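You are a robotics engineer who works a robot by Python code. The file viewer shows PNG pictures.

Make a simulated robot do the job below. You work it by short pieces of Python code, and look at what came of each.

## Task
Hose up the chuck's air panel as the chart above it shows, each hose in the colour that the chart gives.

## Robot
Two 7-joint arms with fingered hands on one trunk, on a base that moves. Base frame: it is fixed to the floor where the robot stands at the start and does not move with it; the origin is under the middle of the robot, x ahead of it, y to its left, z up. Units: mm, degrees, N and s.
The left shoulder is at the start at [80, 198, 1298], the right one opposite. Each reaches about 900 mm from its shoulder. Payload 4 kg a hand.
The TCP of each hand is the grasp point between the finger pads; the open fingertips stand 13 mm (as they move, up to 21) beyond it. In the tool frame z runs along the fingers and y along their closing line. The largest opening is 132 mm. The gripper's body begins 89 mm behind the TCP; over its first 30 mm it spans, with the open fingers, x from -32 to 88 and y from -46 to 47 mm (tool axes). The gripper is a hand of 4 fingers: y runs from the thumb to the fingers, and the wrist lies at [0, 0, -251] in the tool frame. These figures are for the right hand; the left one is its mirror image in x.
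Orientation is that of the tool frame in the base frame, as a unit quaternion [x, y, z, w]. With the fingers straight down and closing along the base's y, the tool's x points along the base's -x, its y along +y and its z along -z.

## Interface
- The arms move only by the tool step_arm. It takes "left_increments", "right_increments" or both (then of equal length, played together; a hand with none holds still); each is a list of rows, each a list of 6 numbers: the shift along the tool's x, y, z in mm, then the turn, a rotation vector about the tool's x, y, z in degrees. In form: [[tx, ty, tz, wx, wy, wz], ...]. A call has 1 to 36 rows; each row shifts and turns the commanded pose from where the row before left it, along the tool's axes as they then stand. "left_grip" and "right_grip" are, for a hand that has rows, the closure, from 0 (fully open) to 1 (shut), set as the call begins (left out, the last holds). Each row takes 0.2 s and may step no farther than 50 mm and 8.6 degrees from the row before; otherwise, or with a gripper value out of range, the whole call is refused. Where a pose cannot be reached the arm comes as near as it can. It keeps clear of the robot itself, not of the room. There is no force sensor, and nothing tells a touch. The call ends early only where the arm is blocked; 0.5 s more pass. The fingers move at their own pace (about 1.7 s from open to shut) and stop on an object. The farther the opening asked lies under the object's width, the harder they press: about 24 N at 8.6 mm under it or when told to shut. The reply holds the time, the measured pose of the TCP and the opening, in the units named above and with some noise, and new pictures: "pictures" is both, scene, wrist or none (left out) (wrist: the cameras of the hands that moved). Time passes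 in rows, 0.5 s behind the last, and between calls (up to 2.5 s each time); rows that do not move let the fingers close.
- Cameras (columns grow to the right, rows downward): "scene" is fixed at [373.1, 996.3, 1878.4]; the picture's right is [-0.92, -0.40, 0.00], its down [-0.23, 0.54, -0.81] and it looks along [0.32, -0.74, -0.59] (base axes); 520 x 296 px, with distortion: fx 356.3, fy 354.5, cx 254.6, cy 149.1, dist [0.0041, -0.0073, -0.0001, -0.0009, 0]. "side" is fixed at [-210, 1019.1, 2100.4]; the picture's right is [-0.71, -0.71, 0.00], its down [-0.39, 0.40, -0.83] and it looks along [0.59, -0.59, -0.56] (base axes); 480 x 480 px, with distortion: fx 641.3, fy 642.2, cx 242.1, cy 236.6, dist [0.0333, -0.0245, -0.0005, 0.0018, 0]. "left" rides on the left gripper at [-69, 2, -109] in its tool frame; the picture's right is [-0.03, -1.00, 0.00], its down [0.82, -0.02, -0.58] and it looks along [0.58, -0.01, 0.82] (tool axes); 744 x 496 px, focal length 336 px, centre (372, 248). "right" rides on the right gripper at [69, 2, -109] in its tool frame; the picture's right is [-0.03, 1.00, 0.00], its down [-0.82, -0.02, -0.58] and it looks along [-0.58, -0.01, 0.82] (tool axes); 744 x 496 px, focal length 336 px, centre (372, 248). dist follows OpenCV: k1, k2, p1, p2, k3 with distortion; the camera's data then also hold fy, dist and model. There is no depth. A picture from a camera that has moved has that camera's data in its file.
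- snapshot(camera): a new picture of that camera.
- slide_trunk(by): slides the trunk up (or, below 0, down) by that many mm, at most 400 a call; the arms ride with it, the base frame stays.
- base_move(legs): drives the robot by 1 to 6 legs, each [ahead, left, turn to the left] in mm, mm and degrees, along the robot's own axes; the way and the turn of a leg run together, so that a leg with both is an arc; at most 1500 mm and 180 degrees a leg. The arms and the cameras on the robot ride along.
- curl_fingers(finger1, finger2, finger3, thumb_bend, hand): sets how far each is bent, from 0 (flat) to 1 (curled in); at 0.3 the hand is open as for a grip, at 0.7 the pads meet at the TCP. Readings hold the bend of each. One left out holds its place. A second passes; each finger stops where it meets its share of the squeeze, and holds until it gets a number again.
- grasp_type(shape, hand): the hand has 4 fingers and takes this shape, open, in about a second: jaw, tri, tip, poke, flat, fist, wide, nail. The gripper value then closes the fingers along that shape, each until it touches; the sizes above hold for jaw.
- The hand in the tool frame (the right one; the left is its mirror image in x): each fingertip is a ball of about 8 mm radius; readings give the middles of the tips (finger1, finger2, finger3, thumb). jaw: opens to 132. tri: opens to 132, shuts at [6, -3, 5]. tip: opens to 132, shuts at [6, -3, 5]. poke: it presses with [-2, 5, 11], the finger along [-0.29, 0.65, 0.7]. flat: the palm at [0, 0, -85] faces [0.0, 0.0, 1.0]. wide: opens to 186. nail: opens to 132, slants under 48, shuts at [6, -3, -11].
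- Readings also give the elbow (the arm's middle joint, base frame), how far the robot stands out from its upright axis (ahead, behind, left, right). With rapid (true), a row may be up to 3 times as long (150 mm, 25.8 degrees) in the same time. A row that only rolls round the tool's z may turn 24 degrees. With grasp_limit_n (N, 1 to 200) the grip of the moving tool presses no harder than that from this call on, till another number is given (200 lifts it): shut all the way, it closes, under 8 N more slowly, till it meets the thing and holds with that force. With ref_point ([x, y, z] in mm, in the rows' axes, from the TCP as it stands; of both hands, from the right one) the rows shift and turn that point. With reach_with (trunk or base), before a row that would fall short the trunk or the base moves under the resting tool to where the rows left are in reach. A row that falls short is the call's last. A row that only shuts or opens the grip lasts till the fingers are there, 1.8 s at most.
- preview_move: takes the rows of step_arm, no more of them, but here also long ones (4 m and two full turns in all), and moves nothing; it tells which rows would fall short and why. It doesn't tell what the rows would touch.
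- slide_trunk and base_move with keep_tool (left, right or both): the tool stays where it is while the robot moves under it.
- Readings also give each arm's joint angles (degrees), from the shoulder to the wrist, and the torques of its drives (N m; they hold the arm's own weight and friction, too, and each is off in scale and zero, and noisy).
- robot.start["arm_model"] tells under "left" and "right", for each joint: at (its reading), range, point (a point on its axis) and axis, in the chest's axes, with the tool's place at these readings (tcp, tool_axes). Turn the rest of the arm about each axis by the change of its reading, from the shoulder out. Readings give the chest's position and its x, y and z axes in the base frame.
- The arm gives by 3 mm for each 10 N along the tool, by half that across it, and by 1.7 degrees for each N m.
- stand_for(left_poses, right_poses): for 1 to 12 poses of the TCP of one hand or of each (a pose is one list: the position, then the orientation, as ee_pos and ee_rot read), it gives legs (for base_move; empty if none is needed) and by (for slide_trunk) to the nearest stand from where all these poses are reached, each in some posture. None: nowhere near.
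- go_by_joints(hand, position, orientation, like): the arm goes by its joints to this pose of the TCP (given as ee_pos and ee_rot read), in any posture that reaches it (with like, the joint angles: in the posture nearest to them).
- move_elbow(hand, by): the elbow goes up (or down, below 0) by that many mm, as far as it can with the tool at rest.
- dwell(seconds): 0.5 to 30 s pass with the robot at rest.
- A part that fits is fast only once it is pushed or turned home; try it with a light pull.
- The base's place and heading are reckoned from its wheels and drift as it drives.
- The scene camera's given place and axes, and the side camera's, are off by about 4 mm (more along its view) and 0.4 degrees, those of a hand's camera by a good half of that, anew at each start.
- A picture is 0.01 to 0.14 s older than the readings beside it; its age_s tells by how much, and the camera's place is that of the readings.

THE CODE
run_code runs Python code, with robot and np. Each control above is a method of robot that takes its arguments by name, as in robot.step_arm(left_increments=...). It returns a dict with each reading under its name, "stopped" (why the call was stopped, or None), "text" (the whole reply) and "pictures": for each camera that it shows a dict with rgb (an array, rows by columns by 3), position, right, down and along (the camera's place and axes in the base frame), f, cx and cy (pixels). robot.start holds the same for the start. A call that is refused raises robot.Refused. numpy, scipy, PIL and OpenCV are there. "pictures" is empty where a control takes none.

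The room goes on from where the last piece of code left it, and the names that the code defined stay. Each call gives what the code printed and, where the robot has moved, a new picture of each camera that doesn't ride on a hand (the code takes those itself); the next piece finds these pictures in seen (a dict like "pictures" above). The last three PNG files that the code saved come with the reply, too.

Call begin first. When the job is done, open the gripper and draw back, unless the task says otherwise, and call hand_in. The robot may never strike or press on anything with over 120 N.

Request:
begin()

```text
The code runs in /workdir/runs/start0.
time_s: 0.0
left_ee_pos: [452.4, 81.6, 985.6]
left_ee_rot: [0.0, 1.0, -0.001, 0.001]
left_width: 131.8
left_shape: jaw
left_bend: [0.3, 0.3, 0.3, 0.3]
left_fingertips: [[-17.8, 74.1, 5.3], [18.1, 74.1, 4.2], [17.6, -73.4, 4.6], [-17.7, -74.7, 5.1]]
left_joint angles: [-17.3, -24.3, 95.3, 47.3, 105.8, 163.9, -146.8]
left_joint torques: [0.57, 6.82, 16.87, 6.03, 0.06, 0.14, -0.11]
left_elbow: [177.7, 165.7, 1124.1]
right_ee_pos: [478.5, -285.3, 985.7]
right_ee_rot: [0.0, 1.0, 0.0, 0.001]
right_width: 132.0
right_shape: jaw
right_bend: [0.3, 0.3, 0.3, 0.3]
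right_fingertips: [[17.5, 73.8, 5.0], [-18.4, 73.9, 4.7], [-17.6, -73.8, 5.0], [18.3, -73.7, 5.6]]
right_joint angles: [12.4, -17.8, 91.8, 44.1, 105.8, 163.9, 3.4]
right_joint torques: [0.41, 10.74, 12.48, 5.92, -0.17, -0.15, 0.04]
right_elbow: [196.1, -222.4, 1127.4]
trunk travel left (down, up): [-708.0, 132.0]
robot x, y, heading: [2.0, -3.9, 0.0]
stands out: [547.0, 275.0, 285.0, 368.0]
chest position: [1.8, -0.7, 1298.4]
chest axes: [[1.0, 0.0, -0.0019], [0.0, 1.0, 0.0005], [0.0019, -0.0005, 1.0]]
at 0 s; pictures: scene, side
```

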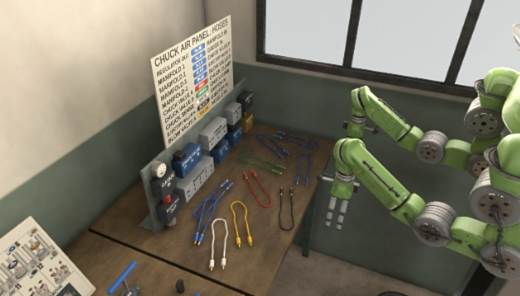

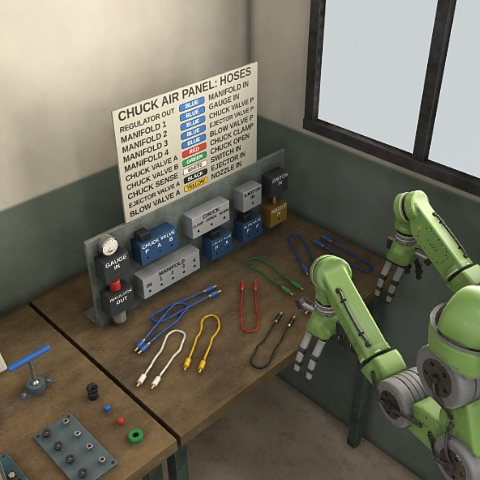

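```python
import json, cv2
from PIL import Image
print(robot.start.keys())
print(json.dumps(robot.start["arm_model"], default=str))
for k,v in robot.start['pictures'].items():
    print(k, {a:b for a,b in v.items() if a!='rgb'})
l=robot.snapshot(camera='left'); r=robot.snapshot(camera='right')
print(l['text'])
print({a:b for a,b in l['pictures']['left'].items() if a!='rgb'})
Image.fromarray(l['pictures']['left']['rgb']).save('l.png')
Image.fromarray(r['pictures']['right']['rgb']).save('r.png')
s=robot.start['pictures']['side']['rgb']
Image.fromarray(s[50:420,60:400]).resize((1360,1480),Image.LANCZOS).save('s.png')
```

```text
dict_keys(['stopped', 'text', 'time_s', 'left_ee_pos', 'left_ee_rot', 'left_width', 'left_shape', 'left_bend', 'left_fingertips', 'left_joint angles', 'left_joint torques', 'left_elbow', 'right_ee_pos', 'right_ee_rot', 'right_width', 'right_shape', 'right_bend', 'right_fingertips', 'right_joint angles', 'right_joint torques', 'right_elbow', 'trunk travel left (down, up)', 'robot x, y, heading', 'stands out', 'chest position', 'chest axes', 'pictures', 'arm_model'])
{"left": {"at": [-17.34, -24.27, 95.32, 47.27, 105.81, 163.91, -146.84], "range": [[-107.0, 107.0], [-66.0, 124.0], [-26.0, 95.0], [2.0, 147.0], [-164.0, 164.0], [-164.0, 164.0], [-172.0, 172.0]], "point": [[77.4, 198.2, 100.2], [77.6, 198.1, 0.2], [12.0, 218.6, -153.0], [174.8, 167.8, -173.2], [273.1, 137.1, -158.3], [447.3, 82.7, -59.5], [447.7, 82.6, -129.5]], "axis": [[-0.0019, 0.0005, 1.0], [-0.298, -0.9546, -0.0001], [-0.298, -0.9546, -0.0001], [-0.298, -0.9546, -0.0001], [-0.8394, 0.2621, -0.4762], [-0.7283, 0.4744, 0.4945], [-0.0064, 0.0023, 1.0]], "slides": [false, false, false, false, false, false, false], "tcp": [448.9, 82.1, -310.9], "tool_axes": [[-1.0, -0.0005, -0.0063], [-0.0005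, 1.0, -0.0023], [0.0064, -0.0023, -1.0]]}, "right": {"at": [12.4, -17.82, 91.84, 44.13, 105.82, 163.9, 3.41], "range": [[-107.0, 107.0], [-66.0, 124.0], [-26.0, 95.0], [2.0, 147.0], [-164.0, 164.0], [-164.0, 164.0], [-172.0, 172.0]], "point": [[77.4, -196.9, 100.4], [77.6, -196.9, 0.4], [27.7, -186.0, -159.6], [195.0, -222.8, -170.9], [295.7, -244.9, -156.4], [474.2, -284.2, -58.1], [474.4, -284.2, -128.1]], "axis": [[0.0019, -0.0005, -1.0], [-0.2148, -0.9767, 0.0], [-0.2148, -0.9767, 0.0], [-0.2148, -0.9767, 0.0], [0.8603, -0.1892, 0.4734], [0.8662, 0.0511, -0.4971], [0.0036, -0.0004, -1.0]], "slides": [false, false, false, false, false, false, false], "tcp": [475.1, -284.3, -309.5], "tool_axes": [[-1.0, 0.0002, -0.0036], [0.0002, 1.0, -0.0004], [0.0036, -0.0004, -1.0]]}}
scene {'position': array([ 373.1,  996.3, 1878.4]), 'right': array([-0.9178, -0.3971,  0.    ]), 'down': array([-0.2333,  0.5392, -0.8092]), 'along': array([ 0.3214, -0.7426, -0.5876]), 'f': 356.3, 'cx': 254.6, 'cy': 149.1, 'fy': 354.5, 'dist': array([ 0.0041, -0.0073, -0.0001, -0.0009,  0.    ]), 'model': 'radial', 'age_s': 0.06}
right {'position': array([ 409.1, -283.1, 1096.4]), 'right': array([0.0261, 0.9997, 0.002 ]), 'down': array([ 0.8158, -0.0224,  0.5779]), 'along': array([ 0.5778, -0.0134, -0.8161]), 'f': 336.5, 'cx': 372.0, 'cy': 248.0, 'age_s': 0.036}
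left {'position': array([ 521.8,   83. , 1095. ]), 'right': array([ 0.0269, -0.9997,  0.0032]), 'down': array([-0.8171, -0.0201,  0.5761]), 'along': array([-0.5759, -0.0181, -0.8174]), 'f': 336.5, 'cx': 372.0, 'cy': 248.0, 'age_s': 0.042}
side {'position': array([-210. , 1019.1, 2100.4]), 'right': array([-0.7088, -0.7054,  0.    ]), 'down': array([-0.394 ,  0.3959, -0.8295]), 'along': array([ 0.5851, -0.5879, -0.5585]), 'f': 641.3, 'cx': 242.1, 'cy': 236.6, 'fy': 642.2, 'dist': array([ 0.0333, -0.0245, -0.0005,  0.0018,  0.    ]), 'model': 'radial', 'age_s': 0.12}
taken
{'position': array([ 521.8,   83. , 1095. ]), 'right': array([ 0.0269, -0.9997,  0.0032]), 'down': array([-0.8171, -0.0201,  0.5761]), 'along': array([-0.5759, -0.0181, -0.8174]), 'f': 336.5, 'cx': 372.0, 'cy': 248.0, 'age_s': 0.042}
at 0 s; pictures: l.png, r.png, s.png
```

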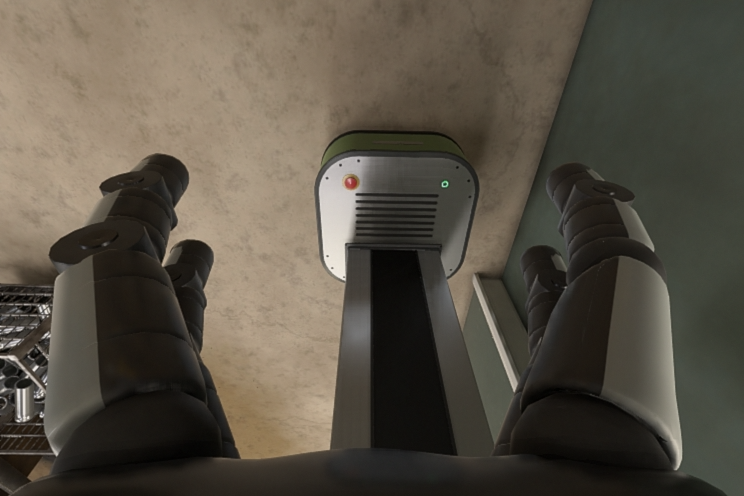

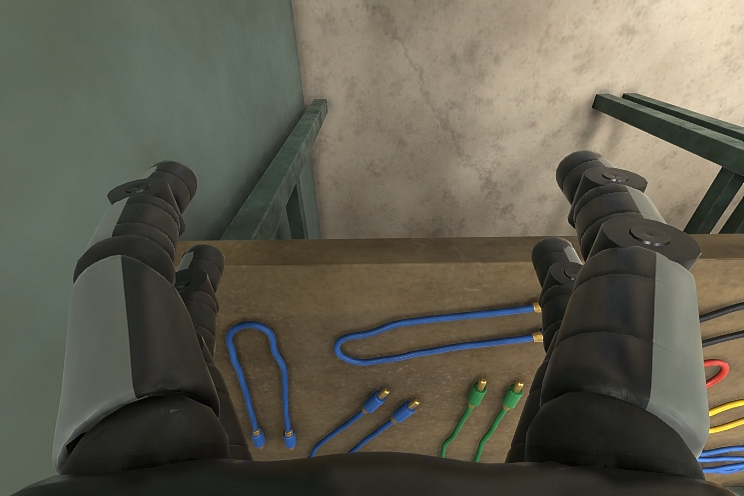

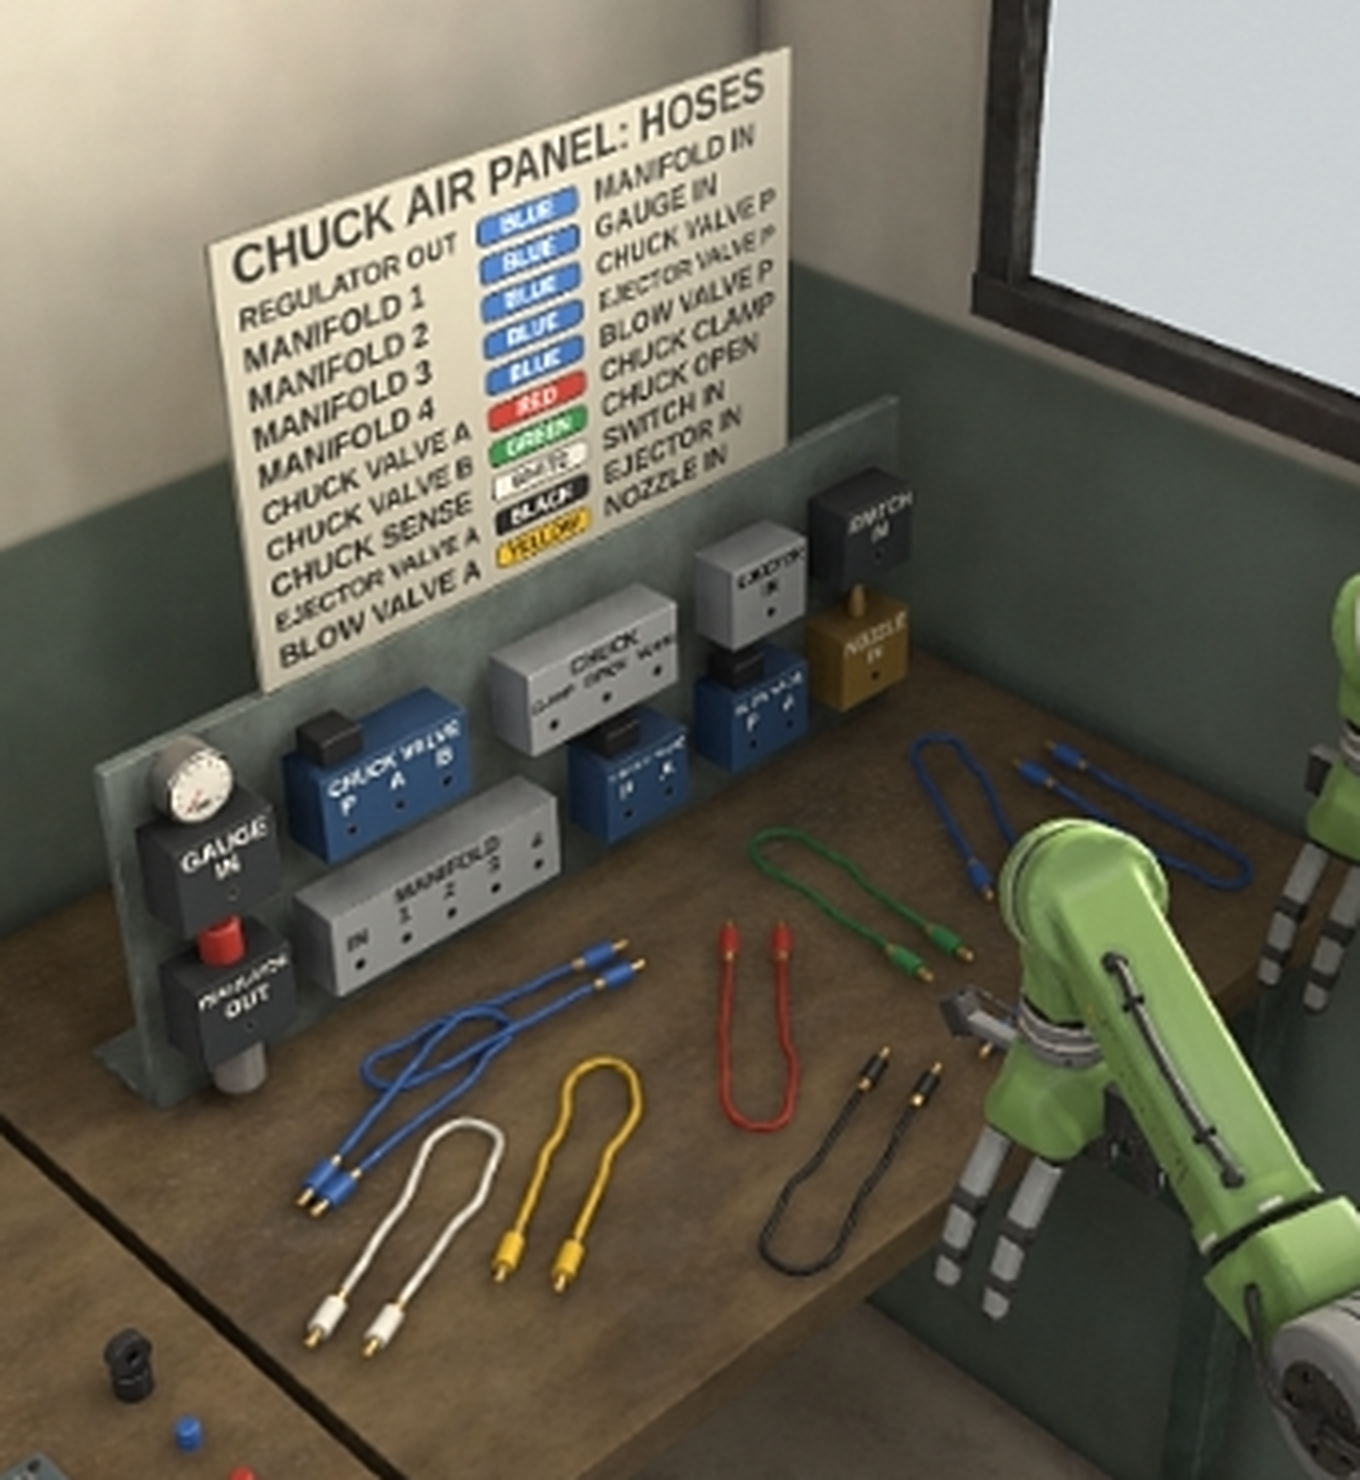

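```python
from scipy.spatial.transform import Rotation as Rot
def ray(cam,u,v):
    fy=cam.get('fy',cam['f'])
    x=(u-cam['cx'])/cam['f']; y=(v-cam['cy'])/fy
    if 'dist' in cam:
        K=np.array([[cam['f'],0,cam['cx']],[0,fy,cam['cy']],[0,0,1]])
        x,y=cv2.undistortPoints(np.array([[[u,v]]],float),K,np.array(cam['dist'],float))[0,0]
    d=np.array(cam['right'])*x+np.array(cam['down'])*y+np.array(cam['along'])
    return np.array(cam['position'],float), d/np.linalg.norm(d)
def tri(obs):
    A=np.zeros((3,3));b=np.zeros(3); rs=[]
    for cam,u,v in obs:
        o,d=ray(cam,u,v); M=np.eye(3)-np.outer(d,d); A+=M;b+=M@o; rs.append((o,M))
    p=np.linalg.solve(A,b)
    return p,[round(float(np.linalg.norm(M@(p-o))),2) for o,M in rs]
def onplane(cam,u,v,val,ax=2):
    o,d=ray(cam,u,v); return o+d*(val-o[ax])/d[ax]
def proj(cam,p):
    q=np.array(p,float)-cam['position']
    x=q@cam['right']/(q@cam['along']); y=q@cam['down']/(q@cam['along'])
    if 'dist' in cam:
        k1,k2,p1,p2,k3=cam['dist']; r2=x*x+y*y; g=1+k1*r2+k2*r2*r2+k3*r2**3
        x,y=x*g+2*p1*x*y+p2*(r2+2*x*x), y*g+p1*(r2+2*y*y)+2*p2*x*y
    return np.array([cam['cx']+cam['f']*x, cam['cy']+cam.get('fy',cam['f'])*y])
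np.set_printoptions(precision=2,suppress=True,linewidth=160)
SC=robot.start['pictures']['scene']; SD=robot.start['pictures']['side']; R0=r['pictures']['right']
Image.fromarray(SC['rgb'][0:296,100:400]).resize((1500,1480),Image.LANCZOS).save('sc.png')
def sd(u,v): return (SD,60+u/4-0.375,50+v/4-0.375)
print(tri([sd(925,973),(R0,517,384)]), tri([sd(966,955),(R0,483,381)]))
print(tri([sd(925,973),(R0,483,381)]), tri([sd(966,955),(R0,517,384)]))
```

```text
(array([ 736.95, -139.15,  892.41]), [3.18, 3.18]) (array([ 728.94, -176.36,  893.19]), [2.98, 2.98])
(array([ 759.01, -164.48,  869.87]), [0.46, 0.46]) (array([ 709.34, -153.08,  913.34]), [6.23, 6.23])
at 0 s; pictures: sc.png
```

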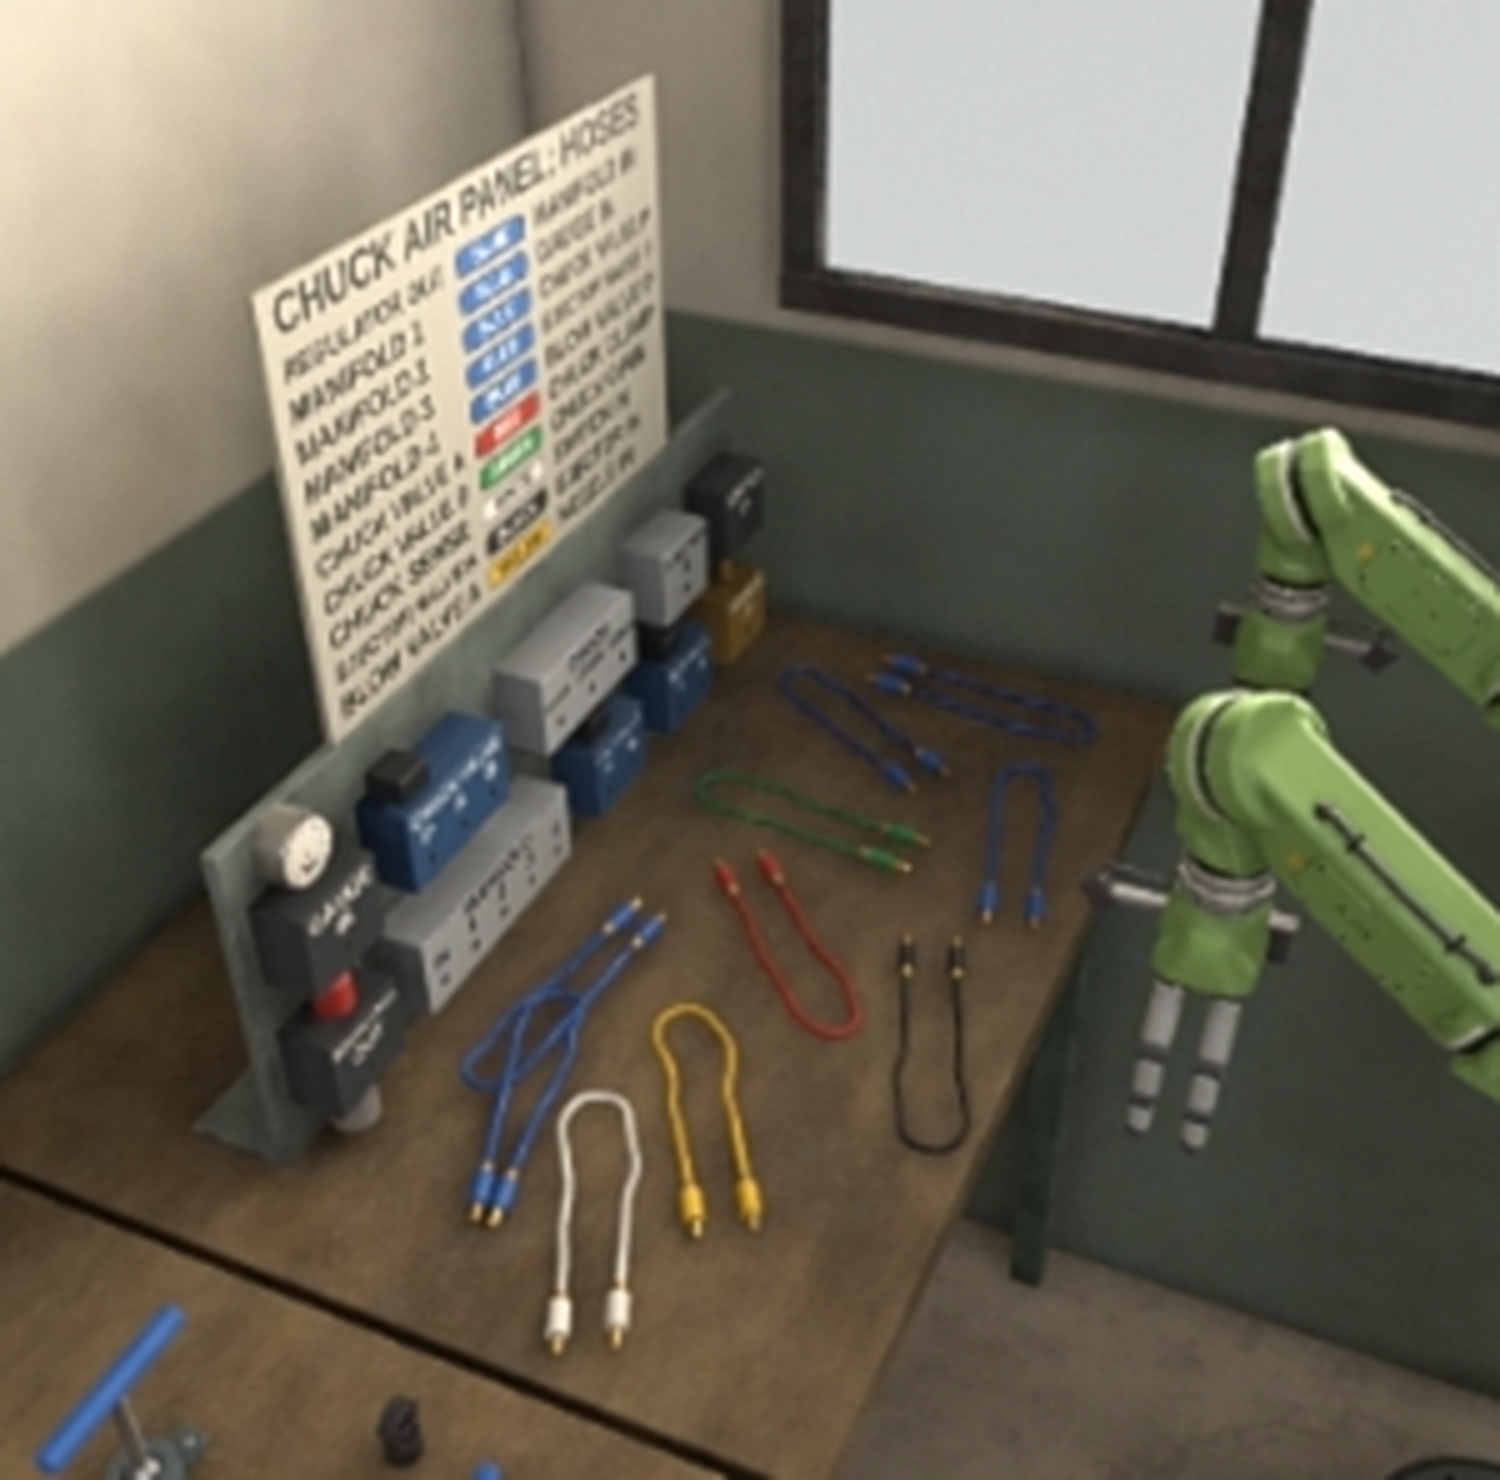

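```python
def sc(u,v): return (SC,100+u/5-0.4,v/5-0.4)
pairs={'greenA':((925,973),(908,866)),'greenB':((966,955),(925,841)),
'whiteA':((312,1342),(556,1348)),'whiteB':((370,1352),(616,1342)),
'yelA':((499,1277),(696,1233)),'yelB':((560,1287),(754,1224)),
'redA':((729,923),(718,860)),'redB':((782,923),(762,853)),
'blkA':((886,1049),(908,937)),'blkB':((937,1066),(957,937)),
'manIN':((360,965),(445,981)),'man1':((406,938),(476,945)),'man2':((452,913),(504,910)),'man3':((496,888),(531,875)),'man4':((539,864),(557,843)),
'cvP':((352,829),(433,858)),'clamp':((554,724),(561,720)),'ejIN':((771,611),(688,587)),
'panelTL':((100,770),(210,857)),'panelTR':((897,398),(730,390)),'chartTL':((208,243),(251,296)),'chartTR':((790,47),(654,74)),
'chartBL':((262,692),(332,745))}
for k,(a,b) in pairs.items(): print(k,*tri([sd(*a),sc(*b)]))
for u,v in [(200,241),(540,236),(740,234)]: print(onplane(R0,u,v,880))
for u,v in [(250,263),(540,261)]: print(onplane(R0,u,v,880))
```

```text
greenA [ 739.57 -140.24  891.04] [2.58, 2.58]
greenB [ 741.1  -190.1   880.25] [1.66, 1.66]
whiteA [790.47 394.1  867.6 ] [2.09, 2.09]
whiteB [755.96 374.67 869.14] [2.61, 2.61]
yelA [744.74 275.72 872.35] [2.28, 2.28]
yelB [710.93 252.23 871.21] [1.8, 1.8]
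redA [900.14 -95.09 877.02] [0.8, 0.8]
redB [ 869.8  -122.25  876.63] [2.48, 2.48]
blkA [712.44 -67.28 878.17] [2.33, 2.33]
blkB [673.59 -79.18 880.33] [0.92, 0.92]
manIN [998.94 183.03 936.91] [1.62, 1.62]
man1 [995.44 142.85 941.34] [1.4, 1.4]
man2 [997.18  97.69 939.55] [0.63, 0.63]
man3 [997.25  54.29 940.88] [0.62, 0.62]
man4 [996.91  11.36 941.73] [1.36, 1.36]
cvP [ 995.63  180.21 1057.72] [1.57, 1.57]
clamp [ 993.71   -6.56 1059.37] [0.8, 0.8]
ejIN [ 989.21 -231.49 1061.92] [1.31, 1.31]
panelTL [1053.72  331.55 1153.47] [0.98, 0.98]
panelTR [1035.41 -426.11 1162.26] [1.39, 1.39]
chartTL [1047.85  204.53 1482.68] [0.29, 0.29]
chartTR [1034.09 -291.79 1486.86] [0.81, 0.81]
chartBL [1047.23  205.65 1159.89] [0.57, 0.57]
[ 551.99 -419.84  880.  ]
[ 554.56 -157.12  880.  ]
[556.92  -3.98 880.  ]
[ 574.52 -386.19  880.  ]
[ 578.98 -150.76  880.  ]
at 0 s; pictures: none, as the robot has not moved
```

```python
import time
AM=robot.start['arm_model']
ST={k:v for k,v in robot.start.items()}
def upd(res):
    for k,v in res.items():
        if k not in('pictures',): ST[k]=v
    if res.get('stopped'): print('STOPPED:',res['stopped'])
    return res
def pose(h): return np.array(ST[h+'_ee_pos'],float), Rot.from_quat(ST[h+'_ee_rot']).as_matrix()
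def rv(v): return Rot.from_rotvec(np.radians(v)).as_matrix()
def fk(h,q,all=False):
    m=AM[h]; R=np.eye(3); t=np.zeros(3); P=[];A=[]
    for i in range(7):
        a=np.array(m['axis'][i]);a=a/np.linalg.norm(a); p=np.array(m['point'][i])
        P.append(R@p+t); A.append(R@a)
        Ri=rv(a*(q[i]-m['at'][i])); t=t+R@(p-Ri@p); R=R@Ri
    tp=R@np.array(m['tcp'])+t; TR=R@np.array(m['tool_axes']).T
    return (tp,TR,np.array(P),np.array(A)) if all else (tp,TR)
def ik(h,p,R,q0,chest=None,it=60,margin=3):
    chest=np.array(ST['chest position']) if chest is None else np.array(chest)
    p=np.array(p)-chest; q=np.array(q0,float); rg=np.array(AM[h]['range']); lo=rg[:,0]+margin; hi=rg[:,1]-margin
    q=np.clip(q,lo,hi)
    for _ in range(it):
        tp,TR,P,A=fk(h,q,True)
        e=np.r_[p-tp,200*Rot.from_matrix(R@TR.T).as_rotvec()]
        if np.linalg.norm(e)<0.3: break
        J=np.vstack([np.cross(A,tp-P).T,200*A.T]); free=np.ones(7,bool)
        for _ in range(3):
            Jf=J*free; dq=np.degrees(Jf.T@np.linalg.solve(Jf@Jf.T+100*np.eye(6),e))
            bad=((q<=lo)&(dq<0))|((q>=hi)&(dq>0))
            if not bad.any(): break
            free&=~bad
        dq*=min(1,20/max(1e-9,np.abs(dq).max())); q=np.clip(q+dq,lo,hi)
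    return q,np.linalg.norm(e)
R_DOWN=np.diag([-1.,1,-1])
def Rg(h,yaw,tilt):
    # fingers lean towards heading yaw by tilt; camera on the trailing side
    R=rv([0,0,yaw])@rv([0,-tilt,0])@R_DOWN
    return R if h=='right' else R@rv([0,0,180])
print(Rg('right',0,30))
res=upd(robot.dwell(seconds=0.5)); print(res['text'])
rng=np.random.default_rng(0)
def ikbest(h,p,R,chest=None,n=6,margin=3):
    rg=np.array(AM[h]['range']); best=None
    for k in range(n):
        q0=ST[h+'_joint angles'] if k==0 else rg[:,0]+(rg[:,1]-rg[:,0])*rng.random(7)
        q,e=ik(h,p,R,q0,chest,margin=margin)
        if best is None or e<best[1]: best=(q,e)
        if e<0.5: break
    return best
t0=time.time()
for y in (280,100,-100,-350):
  for z in (940,1060):
    for tilt in (30,45):
        print(y,z,tilt,*ikbest('right',[980,y,z],Rg('right',0,tilt),chest=[250,0,1298]))
print(time.time()-t0)
```

```text
[[-0.87  0.    0.5 ]
 [ 0.    1.    0.  ]
 [-0.5   0.   -0.87]]
time_s: 0.5
left_ee_pos: [452.1, 81.7, 985.9]
left_ee_rot: [0.0, 1.0, -0.001, 0.001]
left_width: 131.8
left_shape: jaw
left_bend: [0.3, 0.3, 0.3, 0.3]
left_fingertips: [[-17.8, 74.1, 5.3], [18.1, 74.1, 4.2], [17.6, -73.4, 4.6], [-17.7, -74.7, 5.1]]
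left_joint angles: [-17.3, -24.3, 95.6, 47.0, 105.7, 164.0, -146.9]
left_joint torques: [0.61, 6.93, 17.0, 6.14, 0.06, 0.17, -0.13]
left_elbow: [177.7, 165.7, 1124.1]
right_ee_pos: [478.3, -285.2, 985.9]
right_ee_rot: [0.0, 1.0, 0.001, 0.0]
right_width: 132.0
right_shape: jaw
right_bend: [0.3, 0.3, 0.3, 0.3]
right_fingertips: [[17.5, 73.8, 5.0], [-18.4, 73.9, 4.7], [-17.6, -73.8, 5.0], [18.3, -73.7, 5.6]]
right_joint angles: [12.4, -17.8, 92.0, 43.9, 105.8, 164.0, 3.3]
right_joint torques: [0.56, 10.73, 12.24, 5.93, -0.11, -0.16, 0.01]
right_elbow: [196.1, -222.4, 1127.4]
trunk travel left (down, up): [-708.0, 132.0]
robot x, y, heading: [2.0, -3.9, 0.0]
stands out: [547.0, 275.0, 285.0, 368.0]
chest position: [1.8, -0.7, 1298.4]
chest axes: [[1.0, 0.0, -0.0019], [0.0, 1.0, 0.0005], [0.0019, -0.0005, 1.0]]
280 940 30 [-42.03  67.93  -5.96  31.12 140.55  79.95 111.8 ] 70.61566933090401
280 940 45 [-44.93  86.68 -19.56   5.   128.77  49.52 141.61] 48.53008680674706
280 1060 30 [-42.06 100.04 -19.6    5.   142.07  70.78 118.34] 56.646595236805965
280 1060 45 [-44.89  70.54  -4.14  35.62 127.28  79.65 113.89] 24.91741606388498
100 940 30 [-29.45  54.75   2.21  42.91 139.56  87.76  94.61] 0.09730185103729397
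100 940 45 [-32.07  39.59   7.32  56.65 133.93  77.22 102.78] 0.28570671163186084
100 1060 30 [-29.43  58.46   9.57  46.86 131.74 107.11  82.37] 0.27866542831058333
100 1060 45 [-32.05  43.43  14.27  62.01 128.56  96.2   88.74] 0.2720016629360119
-100 940 30 [-10.46  31.96  17.25  63.26 144.07  99.85  69.  ] 0.013335265157937681
-100 940 45 [-11.57  20.41  17.08  75.76 147.87  81.89  77.9 ] 0.23149213426548282
-100 1060 30 [-10.44  38.02  25.26  63.53 133.79 120.19  57.42] 0.020439118240801267
-100 1060 45 [-11.56  25.73  25.44  78.51 139.66 103.13  66.66] 0.2587573537851453
-350 940 30 [ 16.19  33.81  19.09  57.08 158.46  97.4   44.97] 0.005733337600022417
-350 940 45 [ 17.88   6.64  70.67  16.99  32.35 -60.75 -96.56] 0.18606477888856948
-350 1060 30 [ 16.19  39.4   27.56  57.01 148.96 116.76  37.5 ] 0.011933125878300685
-350 1060 45 [ 17.82  27.67  26.09  73.83 161.   101.55  44.42] 0.27570982021358165
0.8506667613983154
at 1 s; pictures: scene, side
```

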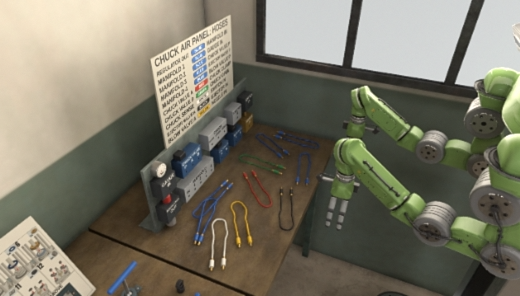

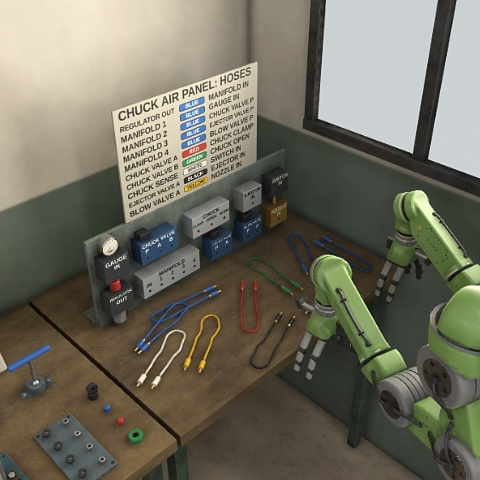

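```python
def mkrows(p0,R0,p1,R1,step=30,ang=6,n=None):
    w=Rot.from_matrix(R0.T@R1).as_rotvec(degrees=True)
    if n is None: n=max(1,int(np.ceil(max(np.linalg.norm(p1-p0)/step,np.linalg.norm(w)/ang))))
    rows=[];R=R0.copy()
    for i in range(n):
        rows.append([float(x) for x in np.r_[R.T@((p1-p0)/n),w/n]]); R=R@rv(w/n)
    return rows
def play(h,rows,grip=None,**kw):
    res=None
    for i in range(0,len(rows),36):
        a={h+'_increments':rows[i:i+36]}
        if grip is not None: a[h+'_grip']=float(grip)
        res=upd(robot.step_arm(**a,**kw))
        if res.get('stopped'): break
    return res
def mv(h,p=None,R=None,step=30,ang=6,grip=None,quiet=False,**kw):
    p0,R0=pose(h); p=p0 if p is None else np.array(p,float); R=R0 if R is None else R
    res=play(h,mkrows(p0,R0,p,R,step,ang),grip,**kw)
    p1,R1=pose(h); e=p1-p; ea=Rot.from_matrix(R1@R.T).as_rotvec(degrees=True)
    if not quiet or np.linalg.norm(e)>3 or np.linalg.norm(ea)>2: print(h,'at',p1,'err',e,ea,'w',ST[h+'_width'],'q',np.round(ST[h+'_joint angles']))
    return res
def snap(c,name=None,crop=None,scale=1):
    P=robot.snapshot(camera=c)['pictures'][c]
    if name: show(P,name,crop,scale)
    return P
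def cropimg(P,crop=None,scale=1):
    im=Image.fromarray(P['rgb'])
    if crop is not None: im=im.crop([int(c) for c in crop])
    if scale!=1: im=im.resize((int(im.width*scale),int(im.height*scale)),Image.BICUBIC)
    return im
def show(P,name,crop=None,scale=1): cropimg(P,crop,scale).save(name)
res=upd(robot.slide_trunk(by=120)); print(res['text'])
p,R=pose('left')
res=play('left',[[0,0,0,0,0,20]]*9); print(res['text'])
```

```text
time_s: 2.5
left_ee_pos: [451.5, 81.1, 1105.9]
left_ee_rot: [0.0, 1.0, -0.001, 0.001]
left_width: 131.8
left_shape: jaw
left_bend: [0.3, 0.3, 0.3, 0.3]
left_fingertips: [[-17.8, 74.1, 5.3], [18.1, 74.1, 4.2], [17.6, -73.4, 4.6], [-17.7, -74.7, 5.1]]
left_joint angles: [-17.3, -24.5, 96.4, 46.4, 105.9, 163.8, -146.7]
left_joint torques: [0.35, 6.45, 17.18, 5.98, -0.02, 0.21, -0.11]
left_elbow: [177.0, 167.6, 1244.1]
right_ee_pos: [478.2, -284.9, 1105.3]
right_ee_rot: [0.0, 1.0, 0.001, 0.0]
right_width: 132.0
right_shape: jaw
right_bend: [0.3, 0.3, 0.3, 0.3]
right_fingertips: [[17.5, 73.8, 5.0], [-18.4, 73.9, 4.7], [-17.6, -73.8, 5.0], [18.3, -73.7, 5.6]]
right_joint angles: [12.4, -17.8, 92.5, 43.4, 105.7, 164.0, 3.3]
right_joint torques: [0.68, 10.33, 12.56, 5.55, -0.22, -0.05, 0.0]
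right_elbow: [198.0, -223.7, 1246.9]
trunk travel left (down, up): [-828.0, 12.0]
robot x, y, heading: [2.0, -3.9, 0.0]
stands out: [547.0, 275.0, 285.0, 368.0]
chest position: [3.0, 0.6, 1415.4]
chest axes: [[1.0, 0.0, -0.002], [0.0, 1.0, 0.0005], [0.002, -0.0005, 1.0]]
time_s: 3.9
left_ee_pos: [452.7, 80.8, 1103.4]
left_ee_rot: [0.24, 0.971, 0.001, 0.004]
left_width: 131.8
left_shape: jaw
left_bend: [0.3, 0.3, 0.3, 0.3]
left_fingertips: [[-17.8, 74.1, 5.3], [18.1, 74.1, 4.2], [17.6, -73.4, 4.6], [-17.7, -74.7, 5.1]]
left_joint angles: [-17.5, -24.9, 96.4, 46.5, 108.2, 161.3, -172.1]
left_joint torques: [0.69, 6.55, 16.69, 6.74, 0.13, 0.12, -0.06]
left_elbow: [176.4, 167.1, 1244.3]
left hand out of reach, approached as far as the arm can: row 2 (row 2: joint 3, 6, 7 at its end (1 is at the shoulder); short by 2.0 mm and 12.0 degrees)
right_ee_pos: [478.0, -284.9, 1105.7]
right_ee_rot: [0.0, 1.0, 0.001, 0.0]
right_width: 132.0
right_shape: jaw
right_bend: [0.3, 0.3, 0.3, 0.3]
right_fingertips: [[17.5, 73.8, 5.0], [-18.4, 73.9, 4.7], [-17.6, -73.8, 5.0], [18.3, -73.7, 5.6]]
right_joint angles: [12.4, -17.9, 92.7, 43.3, 105.7, 164.1, 3.3]
right_joint torques: [0.52, 10.48, 12.7, 6.1, -0.18, -0.17, 0.0]
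right_elbow: [198.0, -224.2, 1246.7]
left joints allow a turn about the tool's z of: [0.0, -340.0]
trunk travel left (down, up): [-828.0, 12.0]
robot x, y, heading: [2.0, -3.9, 0.0]
stands out: [542.0, 275.0, 286.0, 368.0]
chest position: [2.9, 0.6, 1415.4]
chest axes: [[1.0, 0.0, -0.0019], [0.0, 1.0, 0.0005], [0.0019, -0.0005, 1.0]]
at 4 s; pictures: scene, side
```

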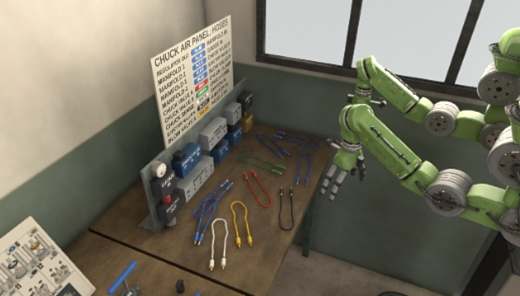

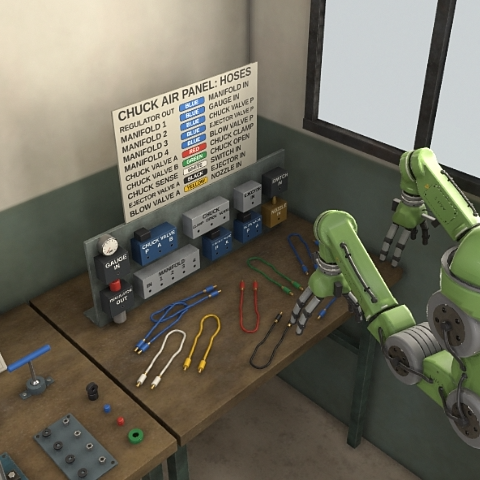

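```python
play('left',[[0,0,0,0,0,-19.7]]*6)
mv('left',[560,40,1120],Rg('left',-90,50))
mv('right',[560,-170,1100],Rg('right',90,0))
ims=[]
for sh in ['jaw','tri','tip','nail']:
    upd(robot.grasp_type(shape=sh,hand='right'))
    row=[]
    for g in (0.0,0.75,0.88,1.0):
        res=play('right',[[0]*6],grip=g)
        print(sh,g,ST['right_width'],ST['right_bend'],ST['right_fingertips'])
        if g==0.88:
            row=[snap('left')['rgb'],snap('right')['rgb']]
    ims.append(np.hstack(row))
Image.fromarray(np.vstack(ims[:2])).save('a.png');Image.fromarray(np.vstack(ims[2:])).save('b.png')
```

```text
left at [ 547.8   44.1 1118.4] err [-12.2   4.1  -1.6] [ 4.74 -0.18 -0.  ] w 131.8 q [  3.  20.  22.  83. 164. 158. -43.]
right at [ 559.7 -171.  1099.6] err [-0.3 -1.  -0.4] [ 0.08  0.41 -0.32] w 132.0 q [ -3.   5.  88.  18. 123. 144. -53.]
jaw 0.0 132.0 [0.3, 0.3, 0.3, 0.3] [[17.5, 73.8, 5.0], [-18.4, 73.9, 4.7], [-17.6, -73.8, 5.0], [18.3, -73.7, 5.6]]
jaw 0.75 29.7 [0.66, 0.66, 0.66, 0.6] [[18.0, 15.8, 3.1], [-17.4, 15.7, 2.9], [-17.9, -15.8, 2.6], [17.5, -21.7, 4.3]]
jaw 0.88 13.6 [0.66, 0.66, 0.66, 0.66] [[18.3, 14.2, 5.2], [-18.6, 13.7, 5.2], [-17.9, -14.5, 4.2], [17.7, -14.7, 5.7]]
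jaw 1.0 0.2 [0.71, 0.71, 0.71, 0.7] [[17.9, 7.0, 4.6], [-17.7, 4.7, 5.3], [-17.9, -4.3, 4.8], [18.1, -4.9, 4.5]]
tri 0.0 131.5 [0.3, 0.3, 0.3, 0.3] [[18.3, 72.3, 5.3], [-18.1, 74.2, 4.8], [-18.9, -72.6, 4.8], [18.4, -75.5, 4.7]]
tri 0.75 31.7 [0.64, 0.64, 0.64, 0.6] [[17.7, 19.5, 4.2], [-18.3, 18.3, 3.7], [-17.9, -19.8, 3.8], [17.6, -23.4, 4.2]]
tri 0.88 16.0 [0.65, 0.66, 0.66, 0.65] [[18.1, 16.3, 5.0], [-18.3, 14.4, 5.0], [-18.1, -15.5, 4.2], [17.5, -15.7, 5.0]]
tri 1.0 0.2 [0.7, 0.7, 0.7, 0.7] [[18.2, 7.8, 5.9], [-18.4, 7.1, 4.7], [-17.7, -6.6, 5.3], [17.8, -5.9, 6.2]]
tip 0.0 131.9 [0.3, 0.3, 0.3, 0.3] [[17.5, 73.6, 4.8], [-18.1, 74.0, 5.2], [-18.1, -74.3, 4.7], [17.7, -74.2, 5.2]]
tip 0.75 33.2 [0.6, 0.61, 0.61, 0.6] [[18.2, 23.8, 4.7], [-17.9, 23.4, 5.3], [-18.2, -24.2, 5.6], [18.2, -24.2, 5.1]]
tip 0.88 16.2 [0.67, 0.67, 0.66, 0.65] [[18.1, 13.7, 5.3], [-18.2, 14.2, 4.5], [-17.8, -14.6, 4.0], [18.4, -14.7, 6.0]]
tip 1.0 0.0 [0.71, 0.72, 0.71, 0.7] [[18.3, 6.5, 4.0], [-17.7, 4.0, 3.3], [-18.1, -7.1, 4.1], [18.3, -3.4, 4.8]]
nail 0.0 131.5 [0.3, 0.3, 0.3, 0.31] [[18.0, 73.2, 6.6], [-18.0, 73.5, 5.8], [-17.5, -74.3, 6.0], [17.0, -73.8, 4.5]]
nail 0.75 32.9 [0.65, 0.65, 0.65, 0.49] [[17.4, 24.5, -11.3], [-17.6, 24.0, -9.8], [-18.0, -24.4, -10.5], [17.8, -24.6, -11.4]]
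nail 0.88 15.7 [0.72, 0.72, 0.72, 0.55] [[17.9, 13.8, -11.7], [-18.6, 13.9, -12.5], [-17.9, -13.6, -11.7], [18.2, -16.8, -12.2]]
nail 1.0 0.0 [0.76, 0.76, 0.76, 0.86] [[17.8, 3.9, -11.7], [-17.9, 5.5, -11.2], [-17.8, -4.7, -11.7], [18.4, -5.2, -12.4]]
at 37 s; pictures: scene, side, a.png, b.png
```

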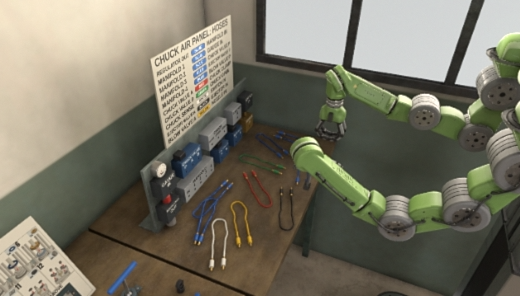

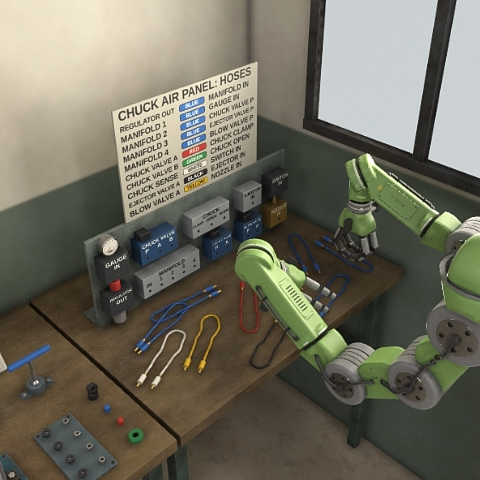

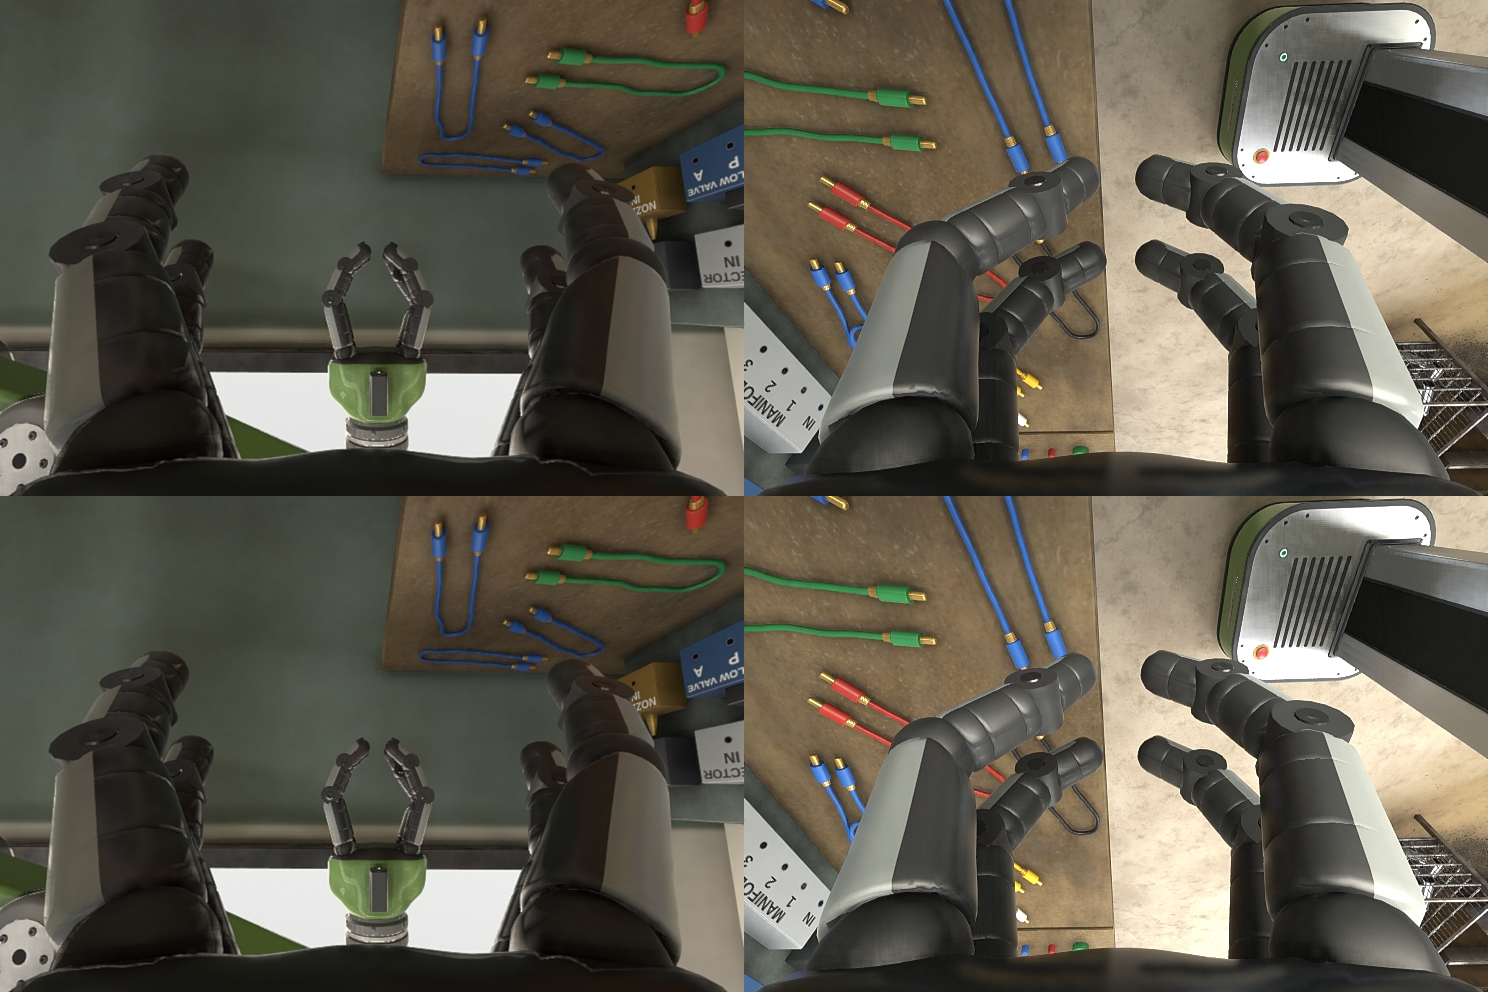

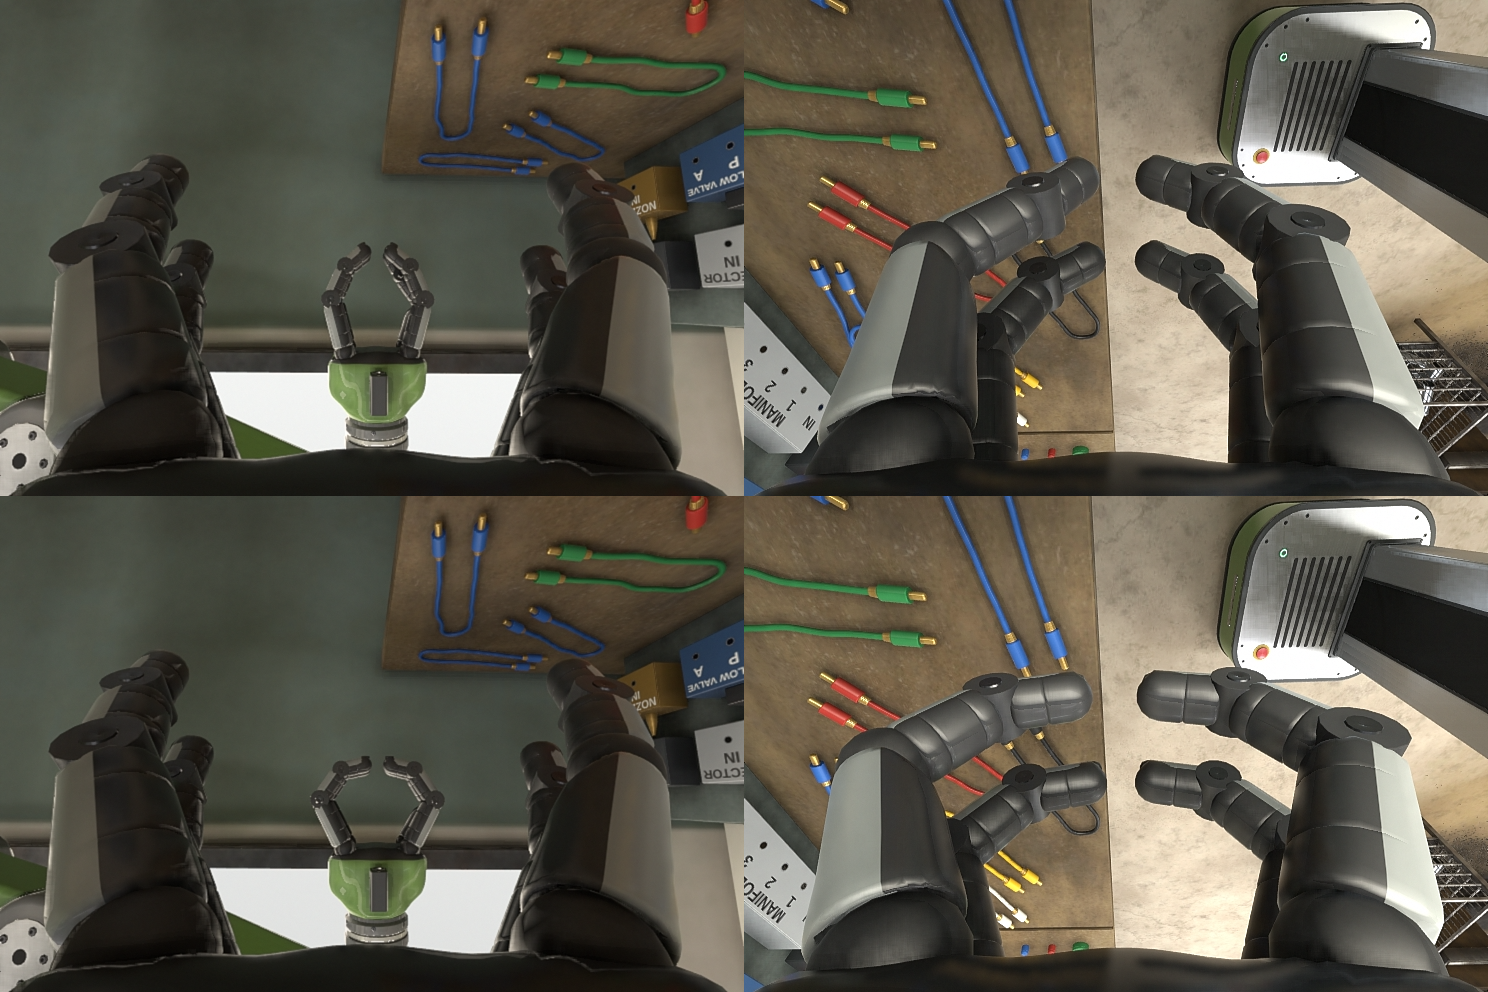

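```python
upd(robot.grasp_type(shape='jaw',hand='right'))
play('right',[[0]*6],grip=0.85)
ims=[]
for b in (0.0,0.15,0.45,0.8,0.9,1.0):
    res=upd(robot.curl_fingers(finger1=b,thumb_bend=b,hand='right'))
    upd(robot.dwell(seconds=0.7))
    print(b,ST['right_width'],ST['right_bend'],ST['right_fingertips'])
    ims.append(np.array(cropimg(snap('left'),(260,200,500,440),2)))
Image.fromarray(np.vstack([np.hstack(ims[:3]),np.hstack(ims[3:])])).save('a.png')
snap('right','b.png')
print(res['text'])
```

```text
0.0 175.1 [0.13, 0.64, 0.64, 0.26] [[17.8, 91.7, -6.4], [-18.3, 16.9, 5.3], [-18.5, -18.3, 4.3], [17.5, -97.6, -9.0]]
0.15 167.0 [0.15, 0.64, 0.64, 0.24] [[18.1, 89.8, -1.7], [-18.3, 16.9, 5.3], [-18.5, -18.3, 4.3], [17.8, -93.1, -3.3]]
0.45 87.2 [0.43, 0.64, 0.64, 0.46] [[17.8, 53.1, 5.3], [-18.3, 16.9, 5.3], [-18.5, -18.3, 4.3], [17.9, -50.0, 4.7]]
0.8 0.0 [0.67, 0.64, 0.64, 0.76] [[18.5, 14.9, 1.0], [-18.3, 16.9, 5.3], [-18.5, -18.3, 4.3], [17.6, 4.7, -2.6]]
0.9 6.1 [0.7, 0.64, 0.64, 0.88] [[17.0, 12.4, -0.8], [-18.3, 16.9, 5.3], [-18.5, -18.3, 4.3], [18.2, 17.6, -21.0]]
1.0 15.8 [0.73, 0.64, 0.64, 0.95] [[18.1, 8.7, -8.0], [-18.3, 16.9, 5.3], [-18.5, -18.3, 4.3], [18.2, 24.8, -33.2]]
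time_s: 51.7
left_ee_pos: [549.9, 43.8, 1118.2]
left_ee_rot: [-0.652, 0.654, -0.272, -0.271]
left_width: 131.8
left_shape: jaw
left_bend: [0.3, 0.3, 0.3, 0.3]
left_fingertips: [[-17.8, 74.1, 5.3], [18.1, 74.1, 4.2], [17.6, -73.4, 4.6], [-17.7, -74.7, 5.1]]
left_joint angles: [3.1, 20.9, 21.3, 84.1, 163.4, 158.2, -43.3]
left_joint torques: [0.51, 10.84, 14.76, 5.66, 0.54, 0.47, -0.07]
left_elbow: [276.5, 211.7, 1147.1]
right_ee_pos: [559.9, -171.1, 1099.6]
right_ee_rot: [-0.705, 0.709, 0.003, -0.002]
right_width: 12.8
right_shape: fingers
right_bend: [0.71, 0.64, 0.64, 0.94]
right_fingertips: [[18.5, 12.3, -3.2], [-18.3, 16.9, 5.3], [-18.5, -18.3, 4.3], [17.9, 22.9, -28.4]]
right_joint angles: [-3.2, 4.8, 88.0, 17.8, 123.2, 143.9, -53.4]
right_joint torques: [0.41, 14.03, 12.52, 6.24, -0.09, -0.13, -0.05]
right_elbow: [261.4, -187.3, 1279.5]
trunk travel left (down, up): [-811.0, 29.0]
robot x, y, heading: [2.0, -3.9, 0.0]
stands out: [633.0, 275.0, 280.0, 275.0]
chest position: [2.8, -0.5, 1402.0]
chest axes: [[1.0, 0.0, -0.0029], [0.0, 1.0, -0.0001], [0.0029, 0.0001, 1.0]]
at 52 s; pictures: scene, side, a.png, b.png
```

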